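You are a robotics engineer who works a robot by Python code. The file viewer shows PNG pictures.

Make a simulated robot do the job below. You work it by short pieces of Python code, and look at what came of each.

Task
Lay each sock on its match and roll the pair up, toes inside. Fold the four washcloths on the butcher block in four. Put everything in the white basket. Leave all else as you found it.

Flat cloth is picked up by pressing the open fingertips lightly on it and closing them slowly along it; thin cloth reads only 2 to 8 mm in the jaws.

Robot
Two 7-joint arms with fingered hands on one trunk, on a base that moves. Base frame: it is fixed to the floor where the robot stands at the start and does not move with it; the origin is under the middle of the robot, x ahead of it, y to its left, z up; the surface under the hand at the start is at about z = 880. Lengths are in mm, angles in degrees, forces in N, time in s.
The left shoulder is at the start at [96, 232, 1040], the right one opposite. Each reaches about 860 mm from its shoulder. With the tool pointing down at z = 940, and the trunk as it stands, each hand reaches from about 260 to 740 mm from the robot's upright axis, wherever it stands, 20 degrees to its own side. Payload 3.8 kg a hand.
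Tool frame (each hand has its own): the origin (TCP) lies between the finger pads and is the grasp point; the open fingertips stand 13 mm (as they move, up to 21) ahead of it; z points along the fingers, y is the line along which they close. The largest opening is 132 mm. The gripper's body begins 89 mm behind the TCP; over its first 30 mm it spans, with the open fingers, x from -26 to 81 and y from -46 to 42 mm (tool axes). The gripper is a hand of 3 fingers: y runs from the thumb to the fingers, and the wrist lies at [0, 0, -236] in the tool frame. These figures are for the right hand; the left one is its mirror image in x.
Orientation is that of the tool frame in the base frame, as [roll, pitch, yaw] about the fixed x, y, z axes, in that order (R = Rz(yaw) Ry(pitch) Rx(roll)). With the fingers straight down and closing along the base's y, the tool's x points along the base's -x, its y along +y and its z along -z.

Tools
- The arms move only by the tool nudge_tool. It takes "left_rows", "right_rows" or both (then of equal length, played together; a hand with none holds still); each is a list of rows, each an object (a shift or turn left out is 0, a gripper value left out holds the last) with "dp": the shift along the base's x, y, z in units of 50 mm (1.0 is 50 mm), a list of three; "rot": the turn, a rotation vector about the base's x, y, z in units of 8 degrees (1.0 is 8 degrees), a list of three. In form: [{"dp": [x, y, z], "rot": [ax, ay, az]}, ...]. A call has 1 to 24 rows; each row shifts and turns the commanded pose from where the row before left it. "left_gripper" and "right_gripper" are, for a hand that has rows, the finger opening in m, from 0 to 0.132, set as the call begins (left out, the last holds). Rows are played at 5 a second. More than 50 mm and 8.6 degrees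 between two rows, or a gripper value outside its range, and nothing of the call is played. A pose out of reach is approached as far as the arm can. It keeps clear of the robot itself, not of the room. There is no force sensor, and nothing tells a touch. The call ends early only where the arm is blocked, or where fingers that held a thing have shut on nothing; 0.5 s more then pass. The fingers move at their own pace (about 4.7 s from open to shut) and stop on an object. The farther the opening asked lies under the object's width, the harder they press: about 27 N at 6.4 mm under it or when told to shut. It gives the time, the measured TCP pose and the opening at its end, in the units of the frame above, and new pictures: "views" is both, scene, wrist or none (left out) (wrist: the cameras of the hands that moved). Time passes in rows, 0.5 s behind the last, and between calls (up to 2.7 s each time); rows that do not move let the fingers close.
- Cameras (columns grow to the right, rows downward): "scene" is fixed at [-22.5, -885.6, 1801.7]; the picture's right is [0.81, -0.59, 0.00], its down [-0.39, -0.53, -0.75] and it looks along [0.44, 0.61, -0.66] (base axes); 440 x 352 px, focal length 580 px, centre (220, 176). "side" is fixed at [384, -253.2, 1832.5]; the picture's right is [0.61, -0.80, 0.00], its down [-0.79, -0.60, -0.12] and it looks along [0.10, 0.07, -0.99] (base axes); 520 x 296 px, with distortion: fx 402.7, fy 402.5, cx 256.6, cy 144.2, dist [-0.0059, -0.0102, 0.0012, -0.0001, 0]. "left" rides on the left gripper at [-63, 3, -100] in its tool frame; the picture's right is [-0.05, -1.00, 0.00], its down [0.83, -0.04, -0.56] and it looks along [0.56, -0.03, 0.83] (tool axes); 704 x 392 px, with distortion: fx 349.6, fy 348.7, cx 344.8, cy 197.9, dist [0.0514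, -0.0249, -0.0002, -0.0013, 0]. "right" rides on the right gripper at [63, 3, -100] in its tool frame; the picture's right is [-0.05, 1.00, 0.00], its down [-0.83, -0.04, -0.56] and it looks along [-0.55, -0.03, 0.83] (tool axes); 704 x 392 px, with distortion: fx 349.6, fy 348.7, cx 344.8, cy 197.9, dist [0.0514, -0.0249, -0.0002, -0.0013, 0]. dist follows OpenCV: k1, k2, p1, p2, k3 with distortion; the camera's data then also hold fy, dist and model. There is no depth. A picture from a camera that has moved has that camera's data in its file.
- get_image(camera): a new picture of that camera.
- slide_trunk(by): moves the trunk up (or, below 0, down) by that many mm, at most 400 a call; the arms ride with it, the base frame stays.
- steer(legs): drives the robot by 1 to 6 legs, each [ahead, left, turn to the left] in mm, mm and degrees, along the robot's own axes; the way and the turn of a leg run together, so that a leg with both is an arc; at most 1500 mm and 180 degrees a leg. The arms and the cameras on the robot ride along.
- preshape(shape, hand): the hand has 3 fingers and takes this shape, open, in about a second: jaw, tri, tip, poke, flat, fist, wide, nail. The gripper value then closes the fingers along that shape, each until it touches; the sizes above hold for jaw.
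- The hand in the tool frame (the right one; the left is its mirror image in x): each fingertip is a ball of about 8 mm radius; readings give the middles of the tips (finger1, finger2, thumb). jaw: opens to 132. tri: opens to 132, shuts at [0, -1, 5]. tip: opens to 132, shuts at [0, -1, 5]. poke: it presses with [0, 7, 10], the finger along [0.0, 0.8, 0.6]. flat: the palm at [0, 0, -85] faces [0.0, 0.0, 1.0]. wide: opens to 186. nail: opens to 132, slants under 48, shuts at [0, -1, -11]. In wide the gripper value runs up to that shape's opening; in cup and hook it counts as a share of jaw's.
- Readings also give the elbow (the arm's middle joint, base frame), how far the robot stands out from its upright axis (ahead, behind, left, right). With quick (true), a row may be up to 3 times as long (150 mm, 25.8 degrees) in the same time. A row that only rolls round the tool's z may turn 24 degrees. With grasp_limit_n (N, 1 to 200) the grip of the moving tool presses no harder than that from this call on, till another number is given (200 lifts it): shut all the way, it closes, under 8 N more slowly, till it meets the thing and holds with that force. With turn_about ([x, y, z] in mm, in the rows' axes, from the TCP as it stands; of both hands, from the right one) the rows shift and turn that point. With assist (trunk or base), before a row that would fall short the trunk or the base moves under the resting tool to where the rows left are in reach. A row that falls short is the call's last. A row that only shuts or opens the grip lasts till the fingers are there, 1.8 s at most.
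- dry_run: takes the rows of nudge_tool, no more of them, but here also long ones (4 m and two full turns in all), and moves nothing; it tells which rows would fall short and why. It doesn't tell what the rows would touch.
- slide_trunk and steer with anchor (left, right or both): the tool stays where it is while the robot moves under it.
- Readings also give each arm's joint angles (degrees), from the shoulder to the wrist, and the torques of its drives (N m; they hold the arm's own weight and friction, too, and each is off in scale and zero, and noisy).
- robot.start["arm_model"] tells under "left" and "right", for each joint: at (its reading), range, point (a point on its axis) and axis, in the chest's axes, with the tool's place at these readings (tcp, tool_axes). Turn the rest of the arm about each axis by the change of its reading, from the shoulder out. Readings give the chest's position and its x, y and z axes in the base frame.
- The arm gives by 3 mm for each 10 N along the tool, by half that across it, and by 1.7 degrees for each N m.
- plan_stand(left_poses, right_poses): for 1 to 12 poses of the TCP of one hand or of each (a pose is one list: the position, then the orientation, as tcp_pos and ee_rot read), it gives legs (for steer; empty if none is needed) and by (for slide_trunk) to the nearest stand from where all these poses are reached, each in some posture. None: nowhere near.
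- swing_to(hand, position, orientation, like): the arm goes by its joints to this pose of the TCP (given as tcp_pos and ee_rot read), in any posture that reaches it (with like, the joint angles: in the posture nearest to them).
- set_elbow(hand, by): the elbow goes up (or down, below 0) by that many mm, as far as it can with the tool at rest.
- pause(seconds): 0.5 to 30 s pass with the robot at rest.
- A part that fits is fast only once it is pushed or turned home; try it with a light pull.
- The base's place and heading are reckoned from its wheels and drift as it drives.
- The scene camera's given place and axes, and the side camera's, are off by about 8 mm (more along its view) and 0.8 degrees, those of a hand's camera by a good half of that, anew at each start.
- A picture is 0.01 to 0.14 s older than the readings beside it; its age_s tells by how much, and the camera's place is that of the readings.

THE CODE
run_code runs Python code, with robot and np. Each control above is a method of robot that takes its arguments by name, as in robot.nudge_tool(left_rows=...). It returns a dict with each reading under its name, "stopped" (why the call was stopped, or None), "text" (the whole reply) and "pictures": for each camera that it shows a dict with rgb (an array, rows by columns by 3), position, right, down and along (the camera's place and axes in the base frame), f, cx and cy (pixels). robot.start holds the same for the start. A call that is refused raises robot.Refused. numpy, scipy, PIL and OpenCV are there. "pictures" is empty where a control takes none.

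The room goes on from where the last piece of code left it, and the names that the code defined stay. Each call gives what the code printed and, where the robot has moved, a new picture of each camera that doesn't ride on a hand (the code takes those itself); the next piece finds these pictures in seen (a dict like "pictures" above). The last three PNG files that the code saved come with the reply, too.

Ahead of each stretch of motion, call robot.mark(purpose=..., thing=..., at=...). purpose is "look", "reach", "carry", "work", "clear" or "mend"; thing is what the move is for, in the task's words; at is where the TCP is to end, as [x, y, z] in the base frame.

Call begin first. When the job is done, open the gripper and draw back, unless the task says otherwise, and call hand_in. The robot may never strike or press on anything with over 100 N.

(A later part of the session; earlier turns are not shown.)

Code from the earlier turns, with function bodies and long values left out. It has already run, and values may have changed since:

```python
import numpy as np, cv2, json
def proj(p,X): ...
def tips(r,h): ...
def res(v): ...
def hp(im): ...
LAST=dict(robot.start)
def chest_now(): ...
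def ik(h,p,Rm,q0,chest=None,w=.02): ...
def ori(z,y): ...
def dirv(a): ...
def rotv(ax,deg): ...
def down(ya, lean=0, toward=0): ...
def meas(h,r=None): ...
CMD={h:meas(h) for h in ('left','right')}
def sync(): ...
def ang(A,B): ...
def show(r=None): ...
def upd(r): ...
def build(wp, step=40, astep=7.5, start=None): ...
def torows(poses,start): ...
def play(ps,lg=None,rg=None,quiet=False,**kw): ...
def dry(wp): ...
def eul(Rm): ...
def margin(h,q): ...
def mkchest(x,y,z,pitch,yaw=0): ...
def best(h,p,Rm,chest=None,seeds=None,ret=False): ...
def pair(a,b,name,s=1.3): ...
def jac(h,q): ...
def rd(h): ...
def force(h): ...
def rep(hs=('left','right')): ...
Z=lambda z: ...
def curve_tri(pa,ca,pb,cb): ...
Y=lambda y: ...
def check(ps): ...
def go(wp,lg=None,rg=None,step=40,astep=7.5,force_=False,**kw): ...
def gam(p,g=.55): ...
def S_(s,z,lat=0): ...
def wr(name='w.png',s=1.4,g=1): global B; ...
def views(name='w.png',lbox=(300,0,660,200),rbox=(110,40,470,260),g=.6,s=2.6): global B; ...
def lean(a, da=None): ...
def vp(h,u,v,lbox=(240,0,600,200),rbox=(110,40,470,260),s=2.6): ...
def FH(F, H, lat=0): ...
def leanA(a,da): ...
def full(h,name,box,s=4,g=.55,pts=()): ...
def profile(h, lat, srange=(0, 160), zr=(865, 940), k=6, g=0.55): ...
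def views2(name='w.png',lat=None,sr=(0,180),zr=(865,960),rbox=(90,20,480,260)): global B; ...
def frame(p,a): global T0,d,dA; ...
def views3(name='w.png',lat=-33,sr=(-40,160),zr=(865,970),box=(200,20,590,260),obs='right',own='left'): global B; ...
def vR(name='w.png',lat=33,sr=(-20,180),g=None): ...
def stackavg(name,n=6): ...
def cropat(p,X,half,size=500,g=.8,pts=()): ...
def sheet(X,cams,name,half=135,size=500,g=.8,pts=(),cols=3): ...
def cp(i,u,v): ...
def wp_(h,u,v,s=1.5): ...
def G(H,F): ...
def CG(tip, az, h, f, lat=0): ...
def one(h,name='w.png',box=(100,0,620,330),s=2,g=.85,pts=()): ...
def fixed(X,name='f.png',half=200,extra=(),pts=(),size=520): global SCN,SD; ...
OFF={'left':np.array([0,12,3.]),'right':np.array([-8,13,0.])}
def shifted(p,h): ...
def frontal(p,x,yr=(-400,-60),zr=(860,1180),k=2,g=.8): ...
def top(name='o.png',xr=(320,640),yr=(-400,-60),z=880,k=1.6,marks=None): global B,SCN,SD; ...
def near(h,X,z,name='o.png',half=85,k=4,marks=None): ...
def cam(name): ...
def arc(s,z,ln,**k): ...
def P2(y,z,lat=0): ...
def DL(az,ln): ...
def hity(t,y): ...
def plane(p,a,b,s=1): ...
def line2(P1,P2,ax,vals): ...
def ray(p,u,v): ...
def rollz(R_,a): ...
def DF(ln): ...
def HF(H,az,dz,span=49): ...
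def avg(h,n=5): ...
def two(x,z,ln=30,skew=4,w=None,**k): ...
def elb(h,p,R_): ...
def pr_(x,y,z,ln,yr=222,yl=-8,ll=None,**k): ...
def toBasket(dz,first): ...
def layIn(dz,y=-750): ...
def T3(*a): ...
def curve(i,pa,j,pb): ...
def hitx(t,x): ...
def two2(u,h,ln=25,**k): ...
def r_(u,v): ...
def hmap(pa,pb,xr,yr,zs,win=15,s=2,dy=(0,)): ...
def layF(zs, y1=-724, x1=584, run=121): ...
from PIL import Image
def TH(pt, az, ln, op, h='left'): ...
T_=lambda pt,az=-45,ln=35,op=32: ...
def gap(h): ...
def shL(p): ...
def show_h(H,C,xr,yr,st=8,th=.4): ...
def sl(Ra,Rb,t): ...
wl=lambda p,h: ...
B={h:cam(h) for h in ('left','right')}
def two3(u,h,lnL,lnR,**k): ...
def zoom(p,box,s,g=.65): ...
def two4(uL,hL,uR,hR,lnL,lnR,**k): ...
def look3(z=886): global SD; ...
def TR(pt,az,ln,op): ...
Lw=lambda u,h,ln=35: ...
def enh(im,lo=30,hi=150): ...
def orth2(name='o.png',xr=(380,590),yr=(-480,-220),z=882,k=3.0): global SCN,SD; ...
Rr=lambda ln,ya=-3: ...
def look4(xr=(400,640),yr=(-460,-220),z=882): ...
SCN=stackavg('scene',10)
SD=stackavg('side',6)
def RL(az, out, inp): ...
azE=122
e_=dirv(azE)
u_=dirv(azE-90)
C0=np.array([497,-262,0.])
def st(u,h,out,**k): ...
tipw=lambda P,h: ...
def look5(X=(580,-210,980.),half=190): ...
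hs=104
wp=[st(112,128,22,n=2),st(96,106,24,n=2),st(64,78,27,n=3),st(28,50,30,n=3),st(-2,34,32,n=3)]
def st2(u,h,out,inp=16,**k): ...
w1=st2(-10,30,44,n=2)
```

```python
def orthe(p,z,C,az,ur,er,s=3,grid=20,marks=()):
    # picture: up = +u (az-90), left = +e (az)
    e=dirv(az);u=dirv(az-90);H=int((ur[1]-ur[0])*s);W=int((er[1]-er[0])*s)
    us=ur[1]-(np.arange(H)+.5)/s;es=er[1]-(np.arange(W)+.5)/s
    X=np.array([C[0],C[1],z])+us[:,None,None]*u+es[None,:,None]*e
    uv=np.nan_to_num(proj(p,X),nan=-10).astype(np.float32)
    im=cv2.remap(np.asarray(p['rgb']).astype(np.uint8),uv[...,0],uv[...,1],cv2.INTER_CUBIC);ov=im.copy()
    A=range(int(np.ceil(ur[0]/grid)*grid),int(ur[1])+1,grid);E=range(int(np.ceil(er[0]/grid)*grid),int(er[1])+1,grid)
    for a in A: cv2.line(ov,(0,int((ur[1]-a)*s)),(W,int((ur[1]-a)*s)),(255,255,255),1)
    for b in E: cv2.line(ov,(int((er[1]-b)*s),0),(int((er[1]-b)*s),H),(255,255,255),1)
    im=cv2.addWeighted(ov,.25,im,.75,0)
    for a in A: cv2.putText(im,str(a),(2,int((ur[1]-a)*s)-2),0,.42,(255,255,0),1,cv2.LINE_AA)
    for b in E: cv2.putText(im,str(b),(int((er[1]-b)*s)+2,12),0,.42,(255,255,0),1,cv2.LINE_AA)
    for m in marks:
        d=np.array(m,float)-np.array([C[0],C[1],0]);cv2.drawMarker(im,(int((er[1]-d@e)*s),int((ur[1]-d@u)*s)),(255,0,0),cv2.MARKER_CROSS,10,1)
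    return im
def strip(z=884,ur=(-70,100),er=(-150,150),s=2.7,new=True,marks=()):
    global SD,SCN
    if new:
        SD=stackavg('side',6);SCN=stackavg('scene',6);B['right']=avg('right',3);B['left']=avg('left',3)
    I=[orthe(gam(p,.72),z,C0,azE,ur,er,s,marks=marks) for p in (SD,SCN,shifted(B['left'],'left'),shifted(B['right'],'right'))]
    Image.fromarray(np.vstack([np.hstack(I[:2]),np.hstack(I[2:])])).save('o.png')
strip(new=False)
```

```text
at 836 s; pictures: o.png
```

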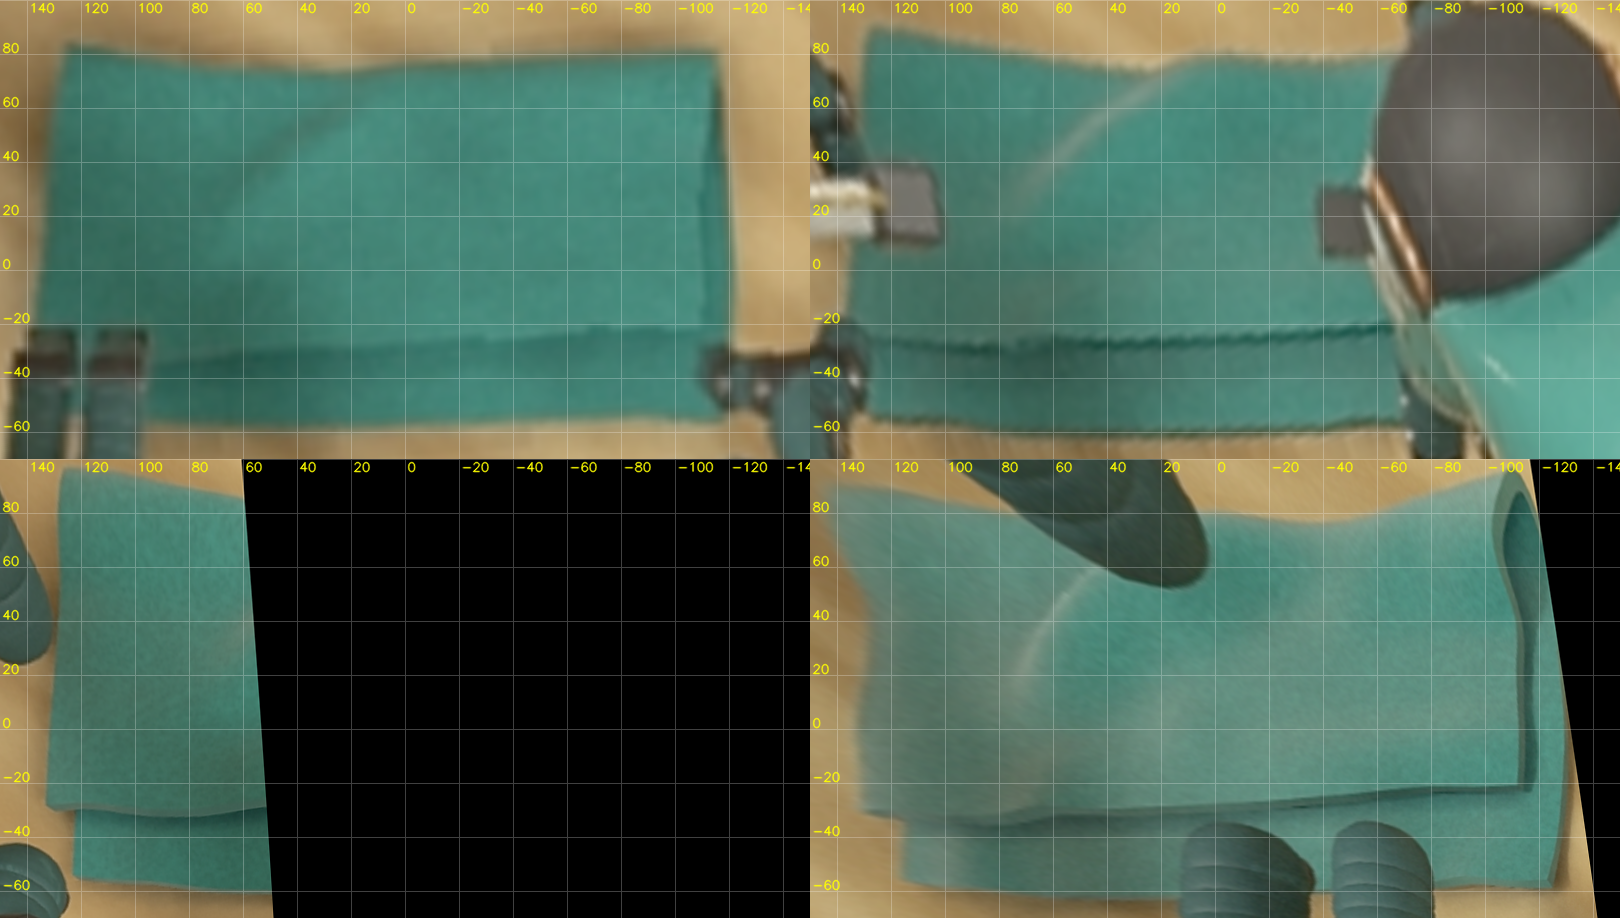

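```python
def W(e,u,z,h): return C0+e*e_+u*u_+Z(z)+OFF[h]+(Z(1) if h=='left' else 0)
dv=dirv(52)
nL=W(80,-53,885.5,'left');nR=W(-88,-52,885.5,'right')
def PD(sl_,sr_,dz=0,zf=890.5):
    (pl,rl),ol=G(nL+Z(dz),nL+sl_*dv+Z(zf-885.5+dz));(pr_,rr),or_=G(nR+sr_*dv+Z(zf-885.5+dz),nR+Z(dz))
    return {'left':(pl,rl),'right':(pr_,rr)},ol,or_
w0,ol,or_=PD(57,64)
for h in ('left','right'): elb(h,*w0[h])
print(ol,or_)
robot.mark(purpose='reach',thing='teal washcloth',at=list(((w0['left'][0]+w0['right'][0])/2).round()))
go([dict(PD(57,64,45)[0],n=6),dict(PD(57,64,10)[0],n=2),dict(w0,n=3)],lg=ol,rg=or_,grasp_limit_n=200)
strip(marks=[nL-OFF['left'],nR-OFF['right']])
Image.fromarray(np.vstack([zoom(B['left'],(100,0,600,300),1.8,.75),zoom(B['right'],(100,0,600,300),1.8,.75)])).save('z1.png')
```

```text
left [ 428. -187.  897.] q [139.  51. -86. 110. -72.  87. -41.] minmargin 28.0 err 0.0 elbow [ 370.   91. 1157.]
right [ 510. -327.  892.] q [133.  62. -86. 100. -73.  83.  14.] minmargin 32.0 err 0.0 elbow [ 354. -603. 1132.]
41.21887800367988 48.19501538281612
t 838.4 stopped: None base [-17.0, -228.2, 0.1] chest [34.8, -225.0, 1023.5]
  left [ 427.4 -186.8  898.5] err [-0.2  0.5  1.9] 0.2 open 42.2 q [138, 51, -84, 110, -73, 88, -41] tq [12.07, 2.36, 3.84, -1.29]
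  right [ 510.9 -326.8  893.8] err [0.5 0.2 1.4] 0.3 open 47.9 q [128, 61, -78, 100, -77, 88, 16] tq [10.39, 1.33, 6.83, -1.5]
at 838 s; pictures: scene, side, o.png, z1.png
```

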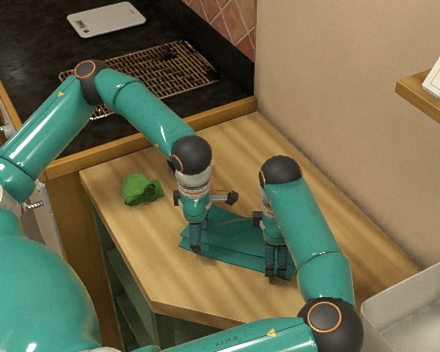

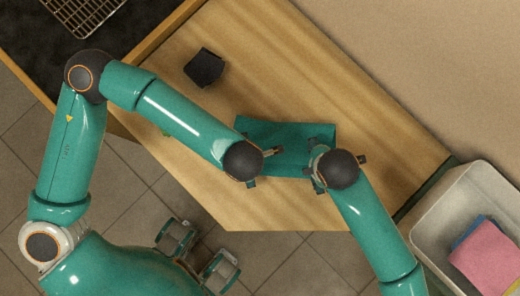

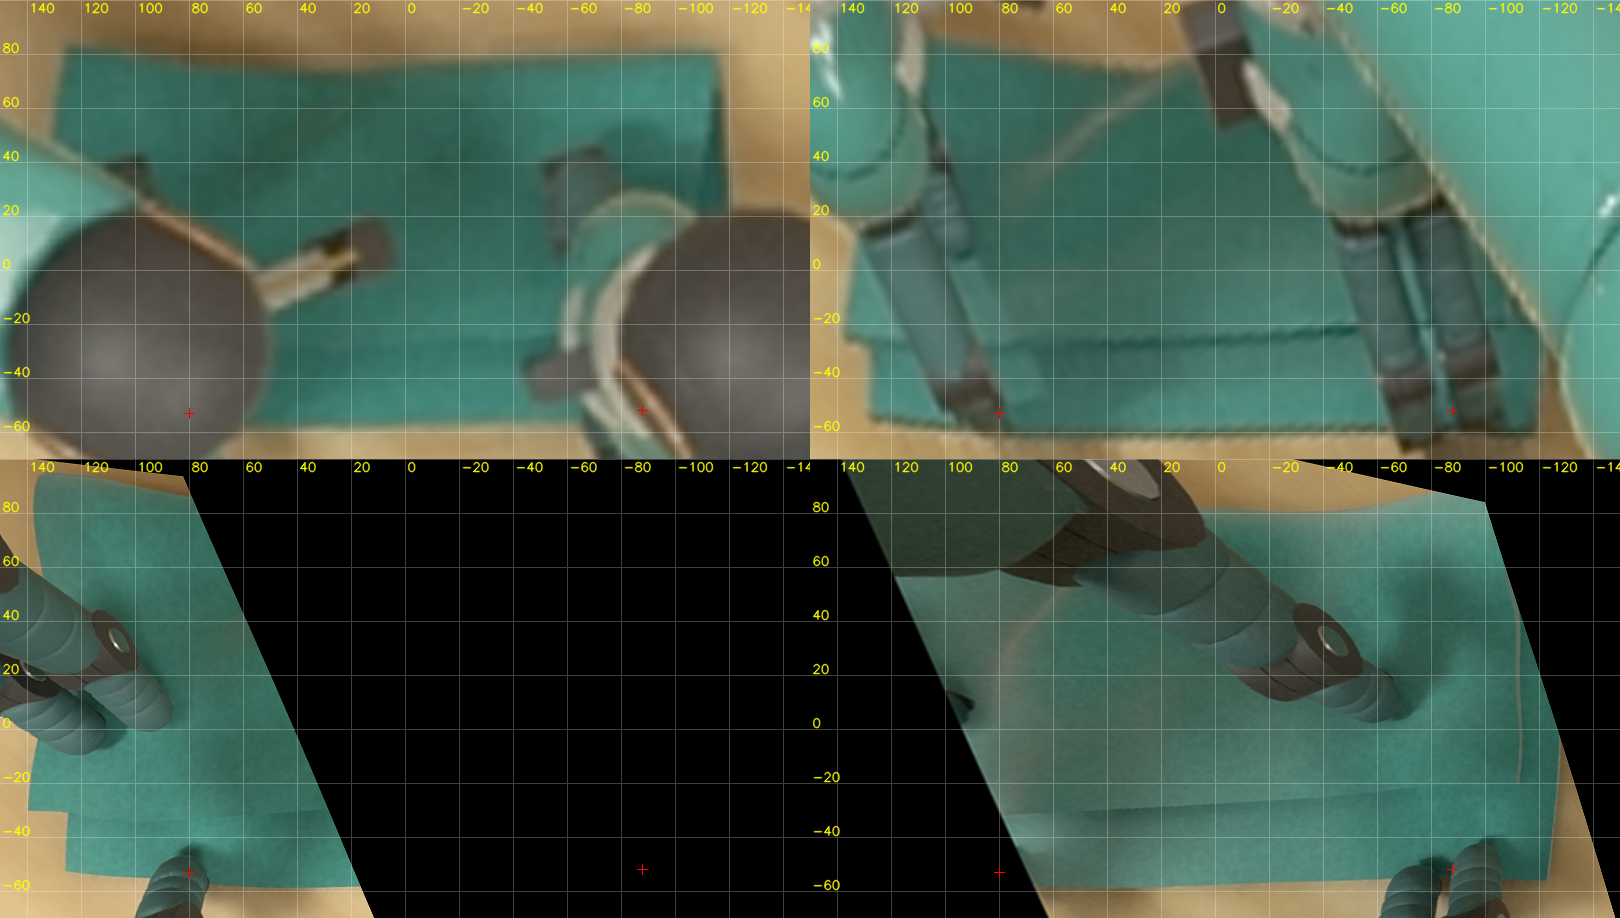

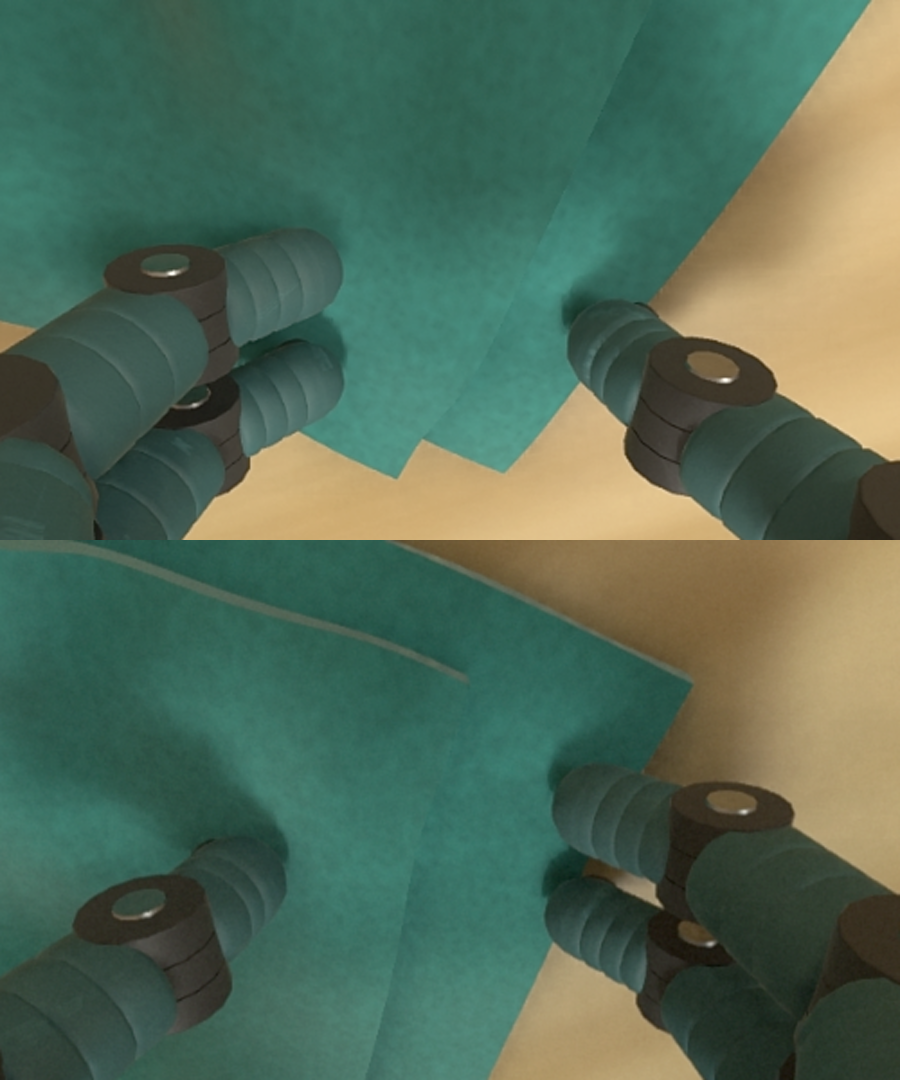

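```python
robot.mark(purpose='work',thing='teal washcloth',at=list(((w0['left'][0]+w0['right'][0])/2).round()))
w1,ol,or_=PD(44,48,zf=890)
go([dict(w1,n=3)],lg=ol,rg=or_,grasp_limit_n=25)
strip(marks=[nL-OFF['left'],nR-OFF['right']])
Image.fromarray(np.vstack([zoom(B['left'],(100,0,600,300),1.8,.75),zoom(B['right'],(100,0,600,300),1.8,.75)])).save('z1.png')
```

```text
t 839.5 stopped: None base [-17.0, -228.2, 0.1] chest [35.3, -225.0, 1023.3]
  left [ 423.6 -191.8  896.7] err [0.1 0.7 0.4] 0.2 open 17.3 q [138, 50, -84, 110, -73, 89, -39] tq [13.41, 2.27, 4.74, -1.61]
  right [ 505.5 -332.7  891.2] err [ 0.1  0.7 -0.9] 0.3 open 21.8 q [127, 63, -78, 102, -77, 87, 16] tq [11.32, 2.55, 8.61, -1.45]
at 840 s; pictures: scene, side, o.png, z1.png
```

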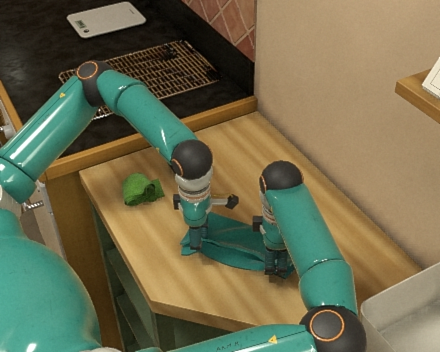

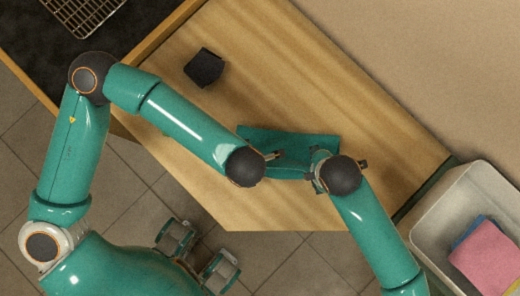

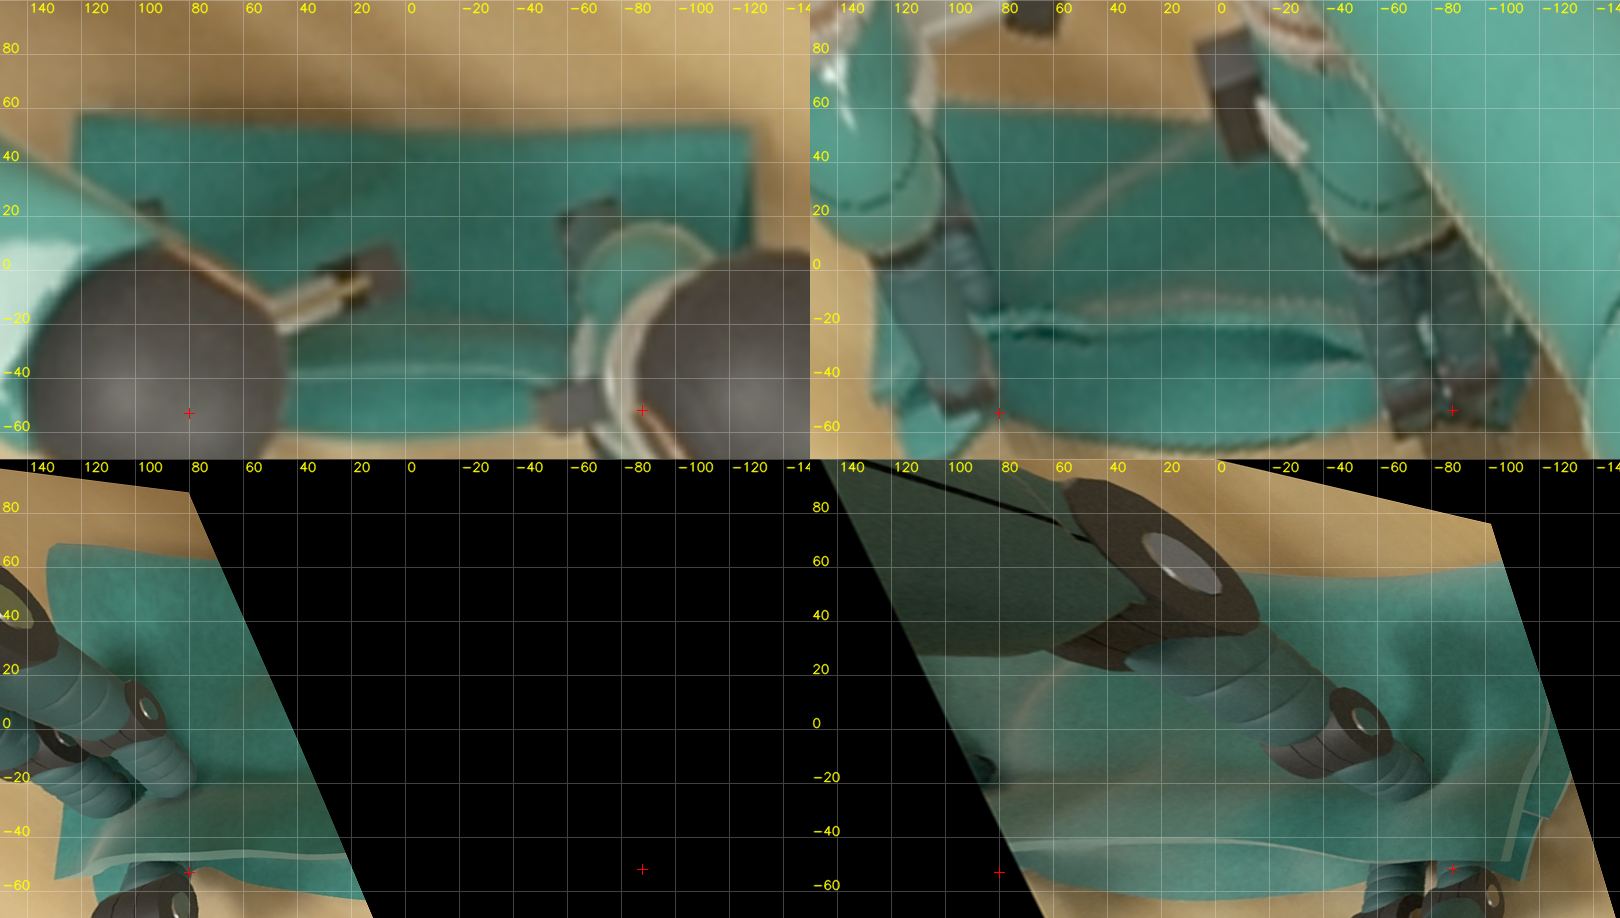

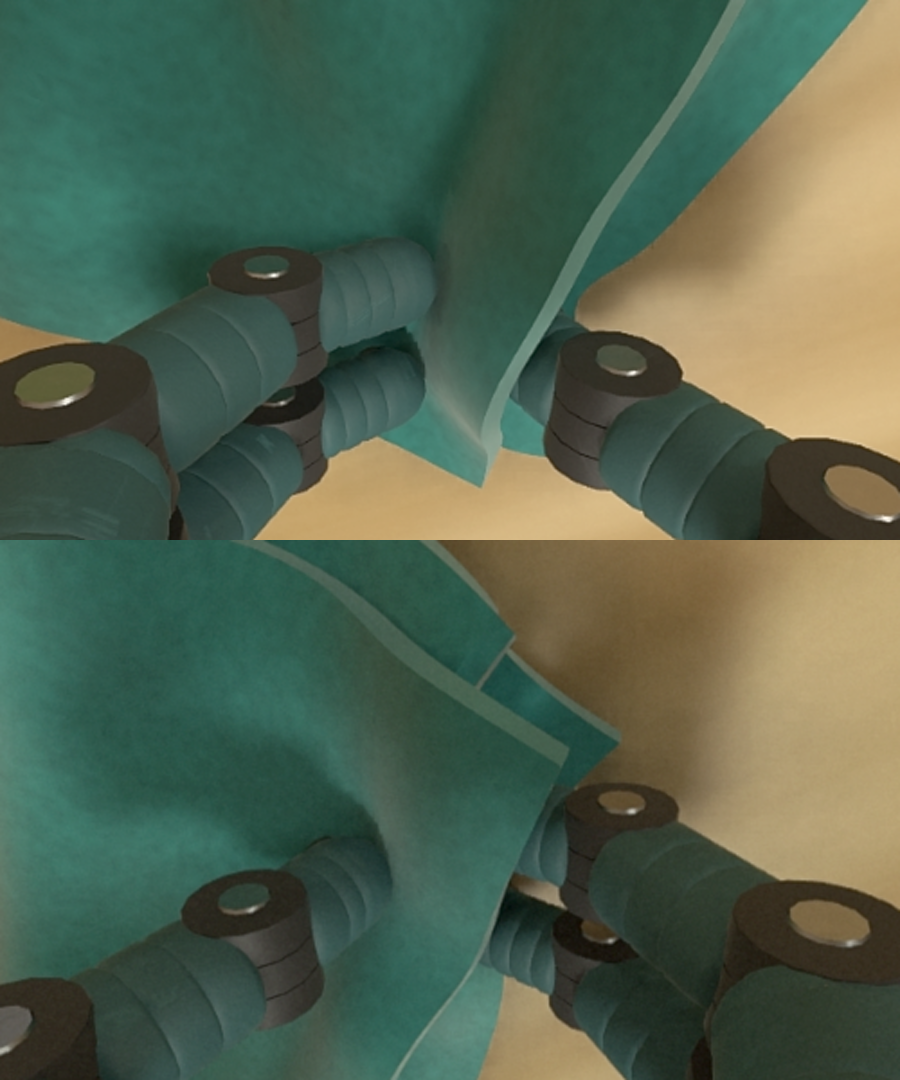

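```python
tl=tips(LAST,'left');tr=tips(LAST,'right')
fL=(tl[0]+tl[1])/2;hL=tl[2];fR=(tr[0]+tr[1])/2;hR=tr[2]
print(fL.round(1),hL.round(1),fR.round(1),hR.round(1))
def piv(h,pt,deg,axis):
    p,R=CMD[h];Q=rotv(axis,deg);return (pt+Q@(p-pt),Q@R)
ax=dirv(52+90)   # +deg about this axis lowers the far side
wl_=piv('left',fL,21,ax);wr_=piv('right',hR,18,ax)
for h,w in (('left',wl_),('right',wr_)):
    elb(h,*w);print((w[0]+np.array(LAST[h+'_fingertips'])@w[1].T).round(1))
```

```text
[ 430.9 -182.6  895.3] [ 418.  -199.   896.3] [ 497.6 -343.   888.4] [ 512.1 -324.9  892.3]
left [ 424. -192.  901.] q [130.  59. -80. 106. -62.  80. -53.] minmargin 35.0 err 0.0 elbow [ 364.  140. 1122.]
[[ 439.7 -191.5  895.3]
 [ 422.  -175.1  895.1]
 [ 418.9 -198.4  903.6]]
right [ 506. -333.  895.] q [ 142.   50. -101.   86.  -63.   93.    8.] minmargin 22.0 err 0.0 elbow [ 368. -535. 1164.]
[[ 507.2 -350.8  896.7]
 [ 488.3 -336.2  896.9]
 [ 512.3 -325.3  893.4]]
at 840 s; pictures: none, as the robot has not moved
```

```python
wl_=piv('left',fL,24,ax);wr_=piv('right',hR,22,ax)
go([{'left':wl_,'right':wr_,'n':3}])
print(tips(LAST,'left').round(1),tips(LAST,'right').round(1))
strip(ur=(-90,80))
Image.fromarray(np.vstack([zoom(B['left'],(100,0,600,300),1.8,.75),zoom(B['right'],(100,0,600,300),1.8,.75)])).save('z1.png')
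```

```text
t 841.5 stopped: None base [-17.0, -228.2, 0.1] chest [35.1, -225.0, 1023.6]
  left [ 424.6 -189.8  902.1] err [0.2 1.5 0.8] 0.5 open 12.9 q [127, 59, -76, 106, -61, 81, -54] tq [12.91, 1.91, 4.72, -1.13]
  right [ 506.7 -331.9  896.9] err [0.8 0.9 0.7] 0.4 open 16.7 q [133, 48, -86, 82, -70, 104, 11] tq [12.5, 2.32, 6.55, -1.24]
[[ 440.9 -189.1  893.3]
 [ 422.7 -173.1  892.8]
 [ 415.  -201.5  902.2]] [[ 505.6 -353.1  896.8]
 [ 488.  -336.6  896.3]
 [ 514.3 -321.7  890.2]]
at 842 s; pictures: scene, side, o.png, z1.png
```

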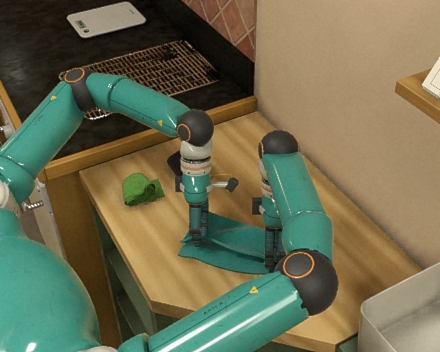

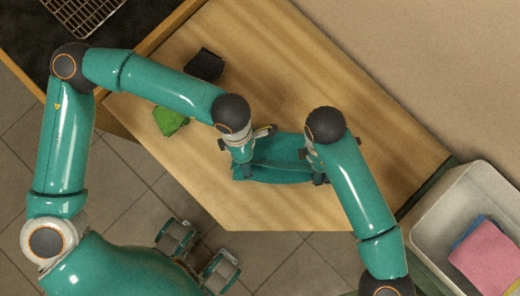

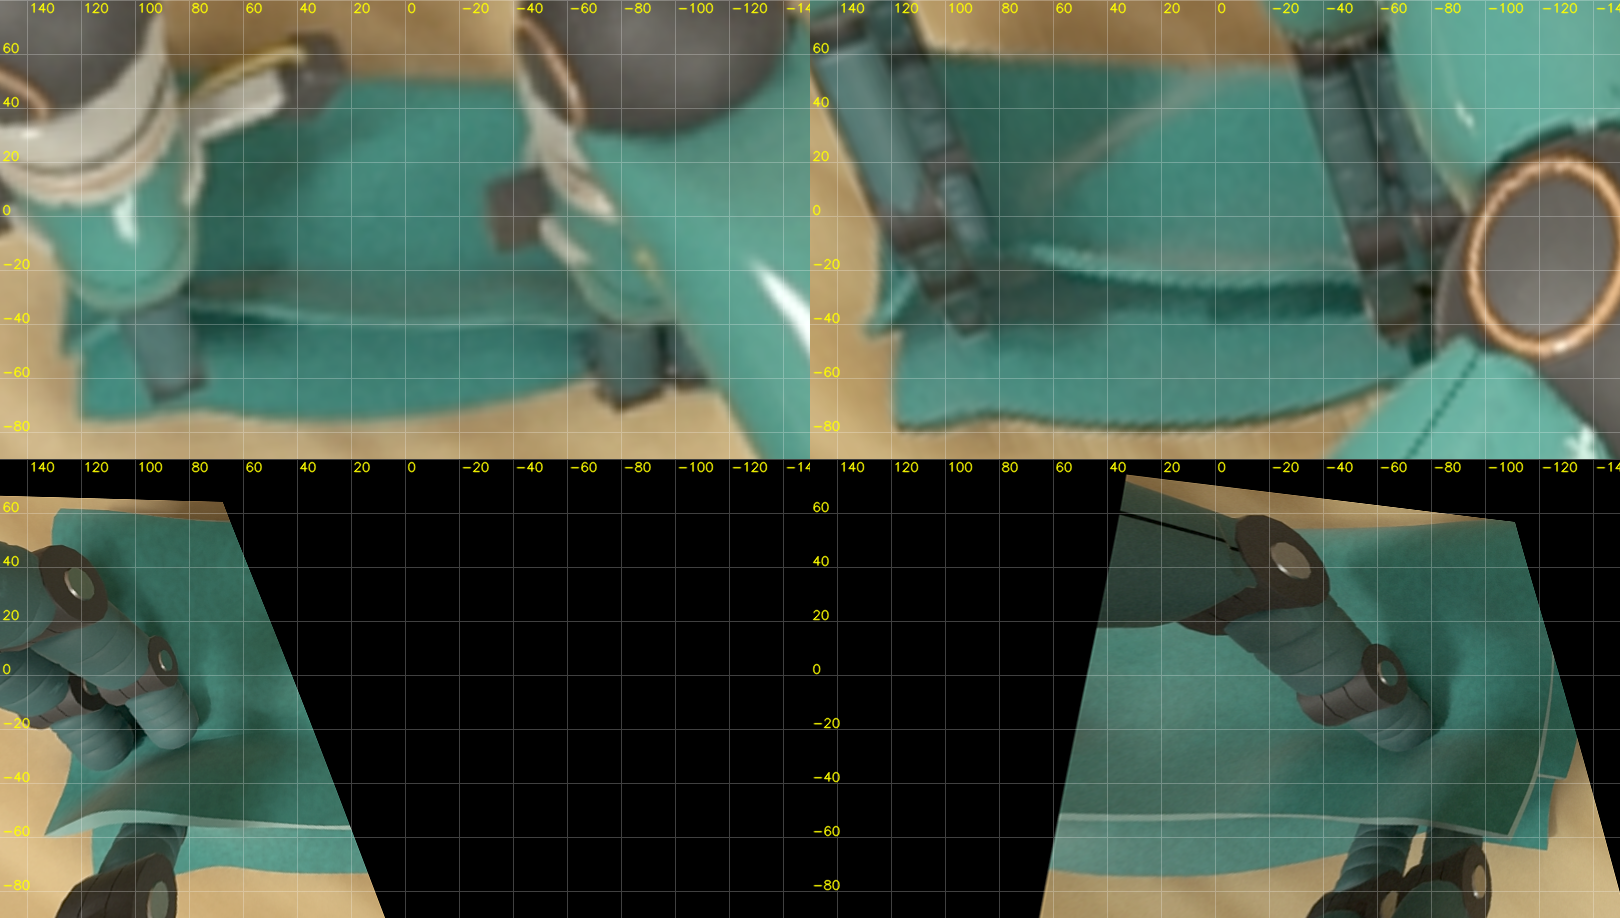

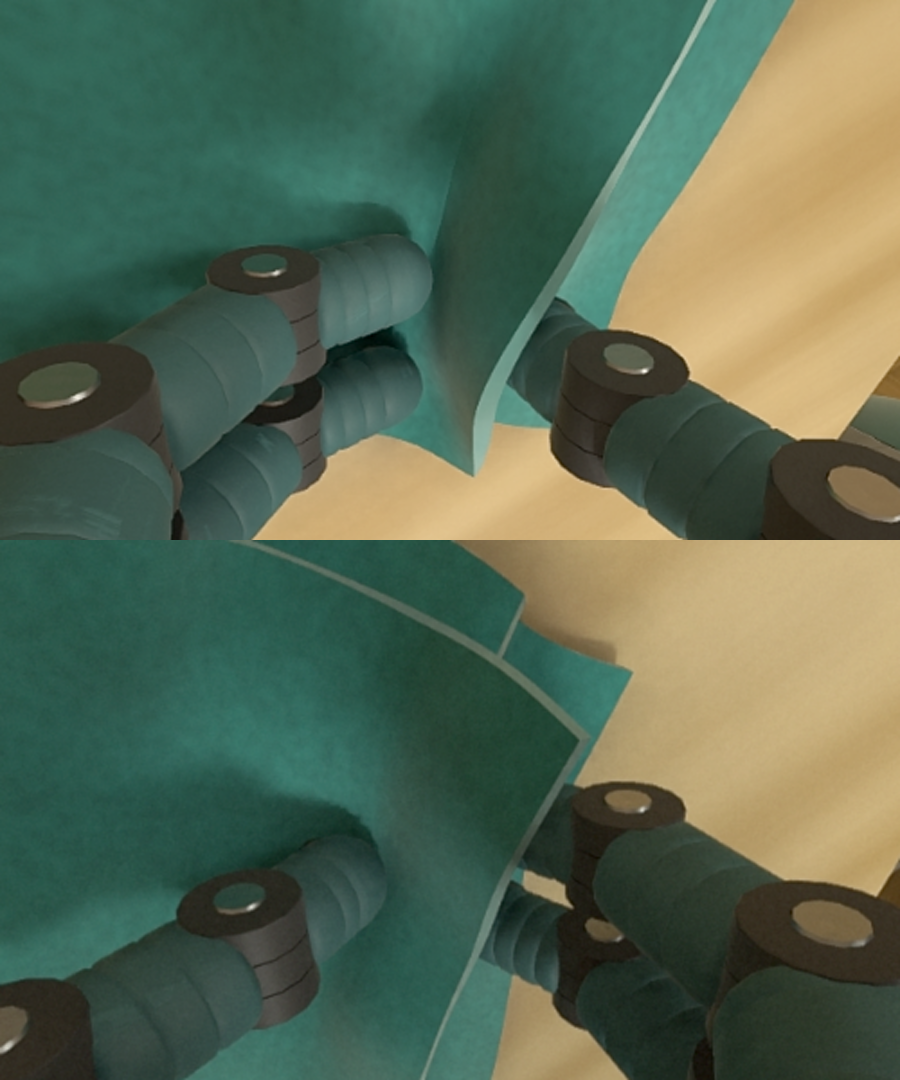

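```python
pl,rl=CMD['left'];pr_,rr=CMD['right']
go([{'left':(pl+Z(2),rl),'right':(pr_+Z(9)+3*dv,rr),'n':2}],quiet=True)
go([{'left':(pl+Z(6)+3*dv,rl),'right':(pr_+Z(12)+5*dv,rr),'n':2},{'left':(None,None),'right':(None,None),'n':4}],lg=0,rg=0,grasp_limit_n=25)
print(gap('left'),gap('right'))
go([{'left':(pl+Z(22)+3*dv,rl),'right':(pr_+Z(26)+5*dv,rr),'n':2}])
print(gap('left'),gap('right'))
strip(ur=(-90,80))
Image.fromarray(np.vstack([zoom(B['left'],(100,0,600,300),1.8,.75),zoom(B['right'],(100,0,600,300),1.8,.75)])).save('z1.png')
```

```text
t 843.7 stopped: None base [-17.0, -228.2, 0.1] chest [35.4, -225.1, 1022.9]
  left [ 426.  -187.8  906.7] err [-0.3  1.2 -0.6] 0.4 open 8.5 q [128, 60, -76, 105, -61, 82, -54] tq [14.3, 2.6, 5.4, -1.28]
  right [ 509.3 -328.4  907. ] err [ 0.3  0.5 -1.2] 0.3 open 7.8 q [136, 47, -90, 80, -67, 104, 9] tq [13.53, 2.34, 8.04, -2.38]
17.30117834392435 15.795363202824925
t 844.6 stopped: None base [-17.0, -228.2, 0.1] chest [34.8, -225.2, 1024.6]
  left [ 426.  -188.2  922.9] err [-0.3  0.8 -0.4] 0.4 open 8.5 q [130, 60, -76, 104, -59, 83, -55] tq [13.8, 2.95, 5.35, -1.37]
  right [ 509.5 -328.6  921.6] err [ 0.5  0.3 -0.6] 0.2 open 7.1 q [138, 47, -92, 79, -66, 104, 8] tq [13.28, 2.21, 8.0, -2.55]
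17.302178132788715 15.796422592554656
at 845 s; pictures: scene, side, o.png, z1.png
```

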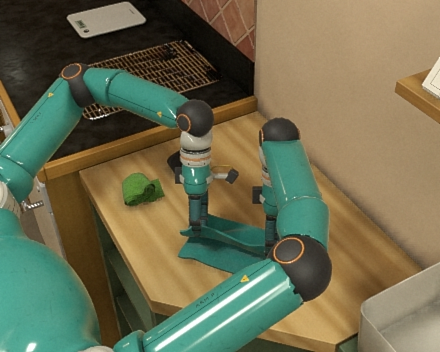

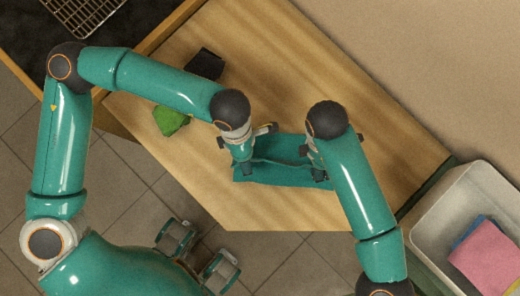

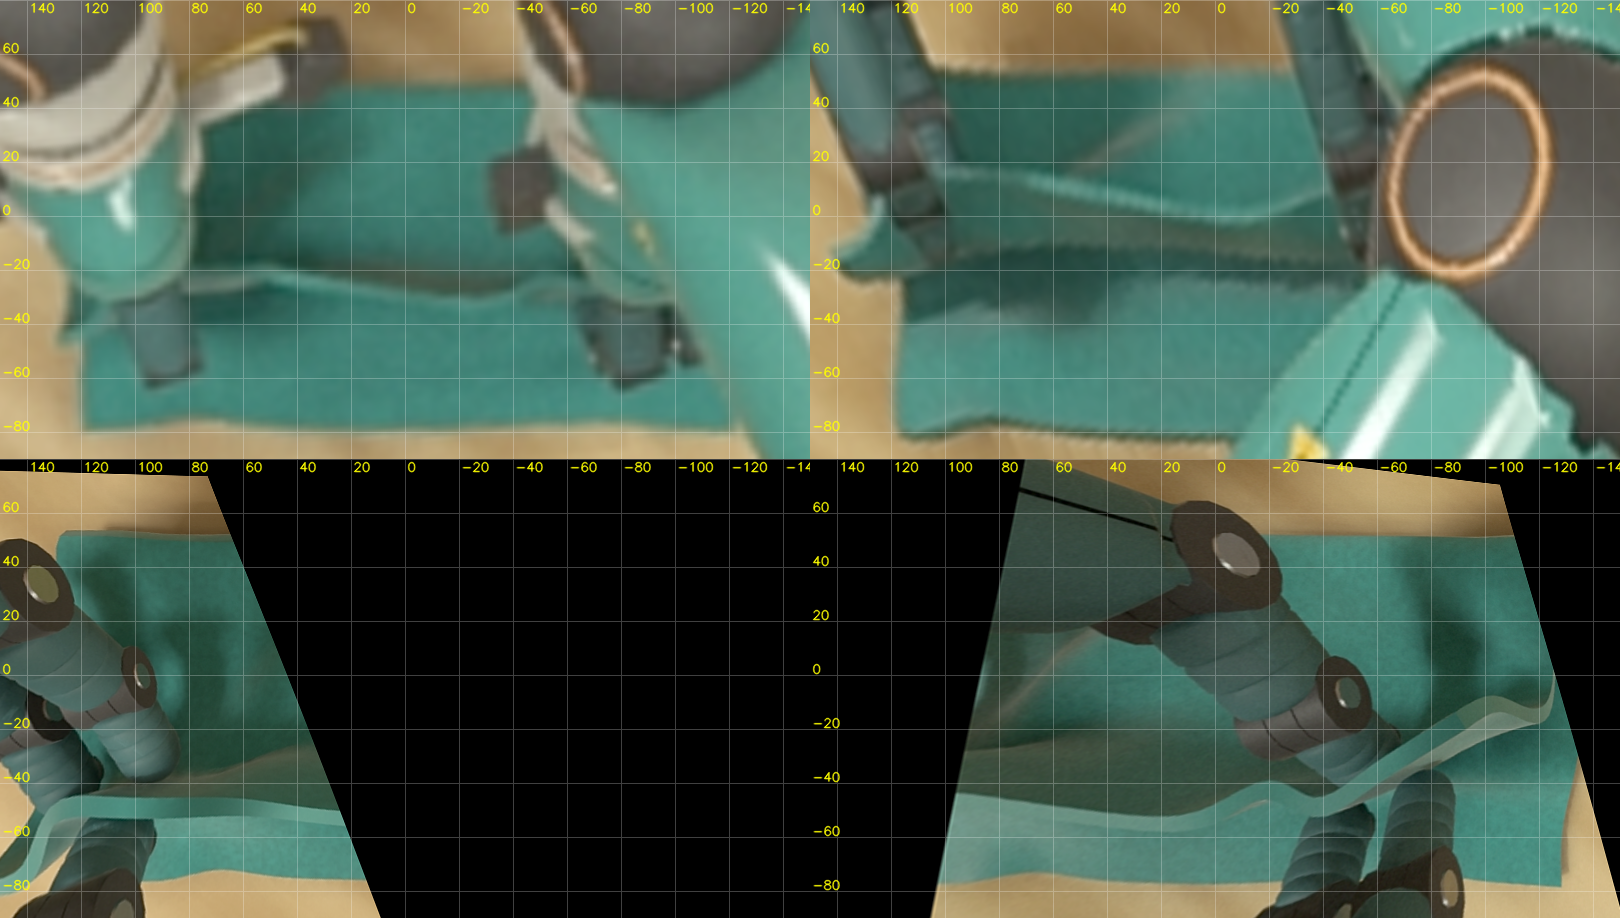

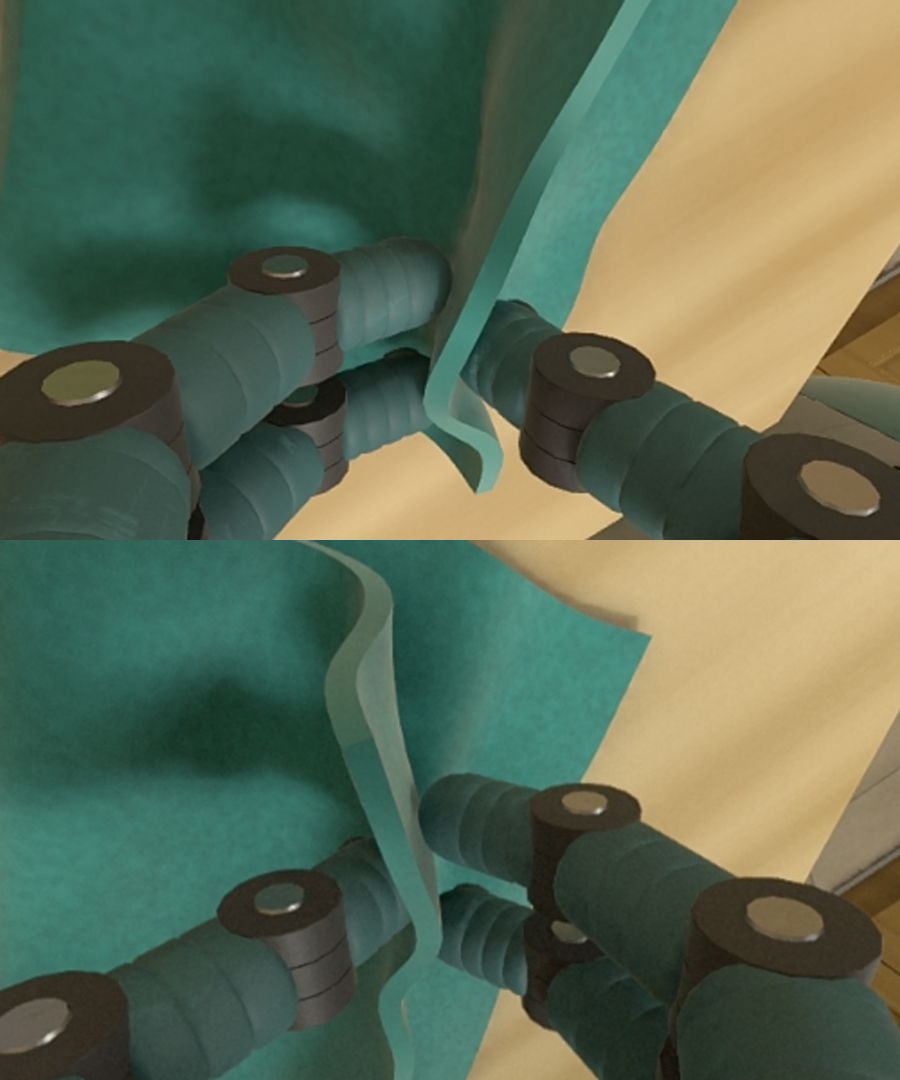

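```python
def eu(h):
    t=tips(LAST,h);c=((t[0]+t[1])/2+t[2])/2-OFF[h]-C0;return np.array([c@e_,c@u_,c[2]])
eL,eR=eu('left'),eu('right');print(eL,eR)
def st3(u,h,out,de=-5,yaw=8,**k):
    o={}
    for hd,e0,az in (('left',eL[0],azE-90),('right',eR[0],azE+90)):
        R=down(az+yaw,out,azE-90+yaw)
        o[hd]=(C0+(e0+de)*e_+u*u_+Z(877+h)+OFF[hd]-4.5*R[:,2],R)
    return dict(o,**k)
go([st3(-48,38,8,-3,14,n=3),st3(-58,29,32,n=4)])
print(gap('left'),gap('right'))
strip(ur=(-100,70))
```

```text
[ 89.83175975 -28.07898987 917.06236162] [-78.96597947 -26.37093894 919.10198957]
t 846.8 stopped: None base [-17.0, -228.2, 0.1] chest [35.1, -225.0, 1023.3]
  left [ 400.7 -209.   912.9] err [-0.3  1.3  0.1] 0.4 open 7.8 q [150, 35, -90, 116, -82, 99, -31] tq [12.36, 4.78, 4.45, -2.25]
  right [ 483.1 -352.   908.9] err [ 0.6  0.5 -0.9] 0.3 open 7.1 q [131, 86, -85, 130, -92, 58, 38] tq [8.9, 0.69, 8.22, -3.08]
17.121395827687003 15.952904294181515
at 847 s; pictures: scene, side, o.png
```

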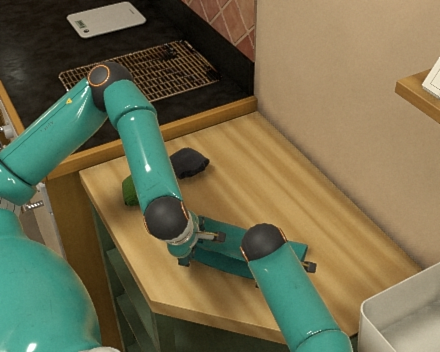

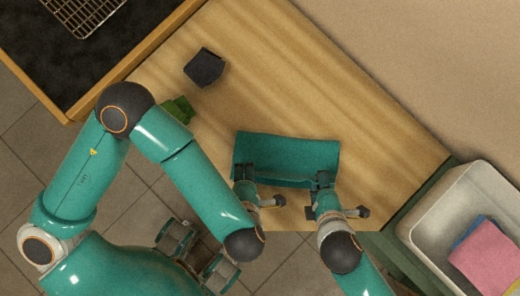

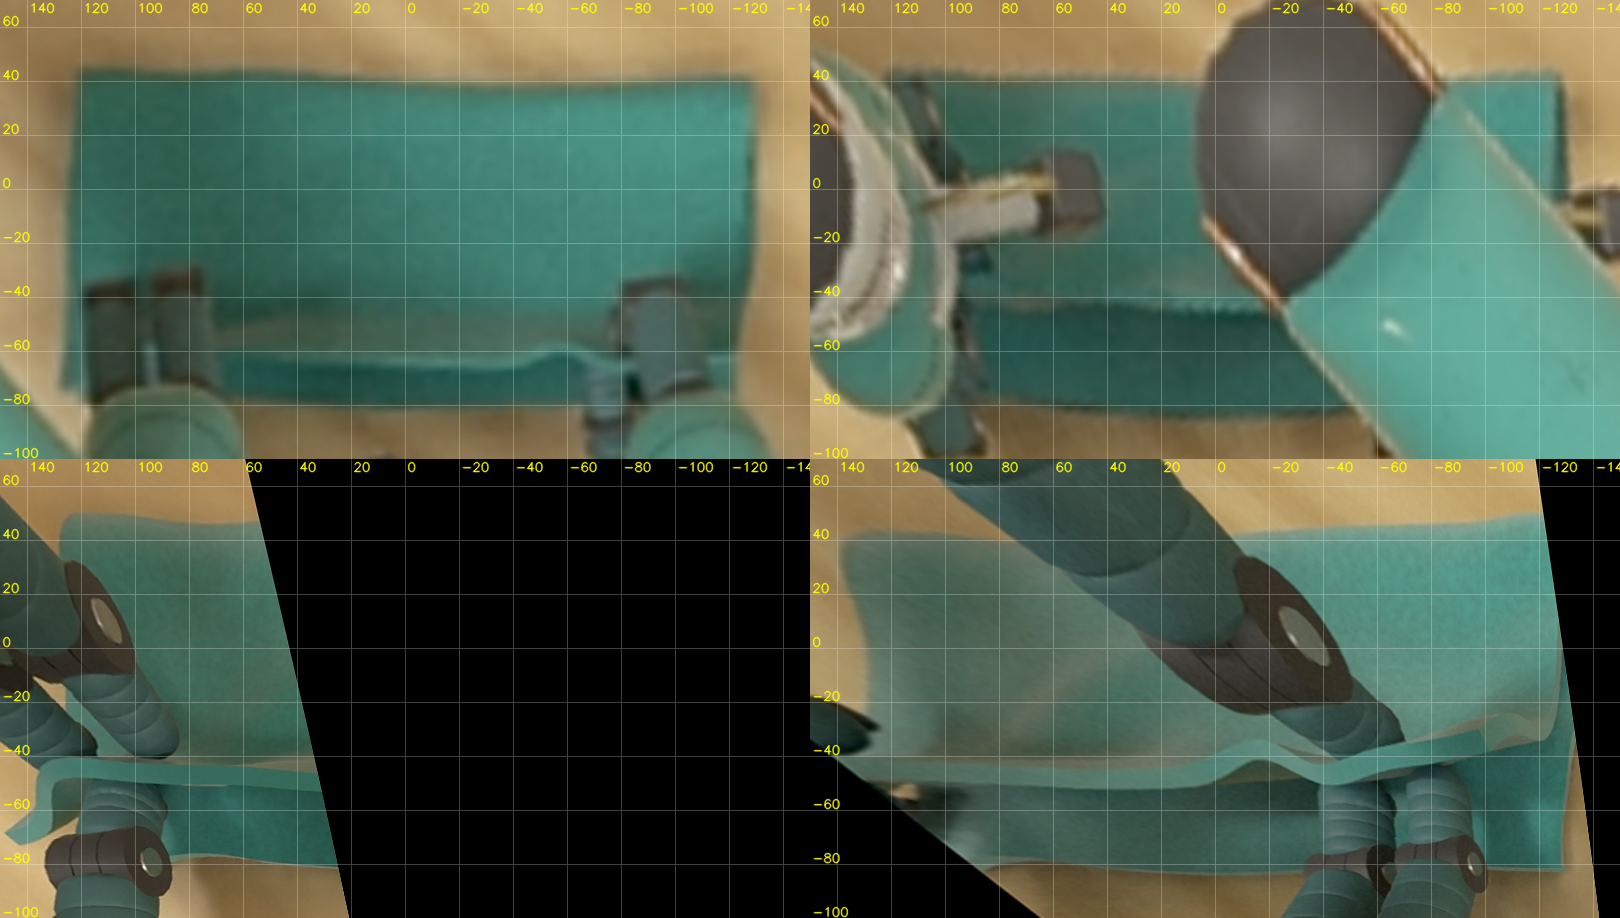

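```python
robot.mark(purpose='clear',thing='teal washcloth',at=[410,-300,965])
go([st3(-57,30,34,n=1),st3(-58,31,36,n=3)],lg=26,rg=26,grasp_limit_n=200,quiet=True)
go([st3(-76,31,34,n=2),st3(-94,42,28,n=2),st3(-98,85,20,n=2)])
strip(ur=(-110,60))
```

```text
t 849.7 stopped: None base [-17.0, -228.2, 0.1] chest [35.1, -225.3, 1023.4]
  left [ 367.9 -230.   968.9] err [ 0.1  1.  -0.3] 0.4 open 24.8 q [151, 39, -80, 112, -70, 100, -36] tq [12.37, 3.53, 4.29, -2.42]
  right [ 449.1 -373.   965. ] err [-0.1  0.1 -1.2] 0.4 open 25.5 q [140, 84, -82, 124, -73, 76, 32] tq [8.66, -0.23, 7.8, -3.86]
at 850 s; pictures: scene, side, o.png
```

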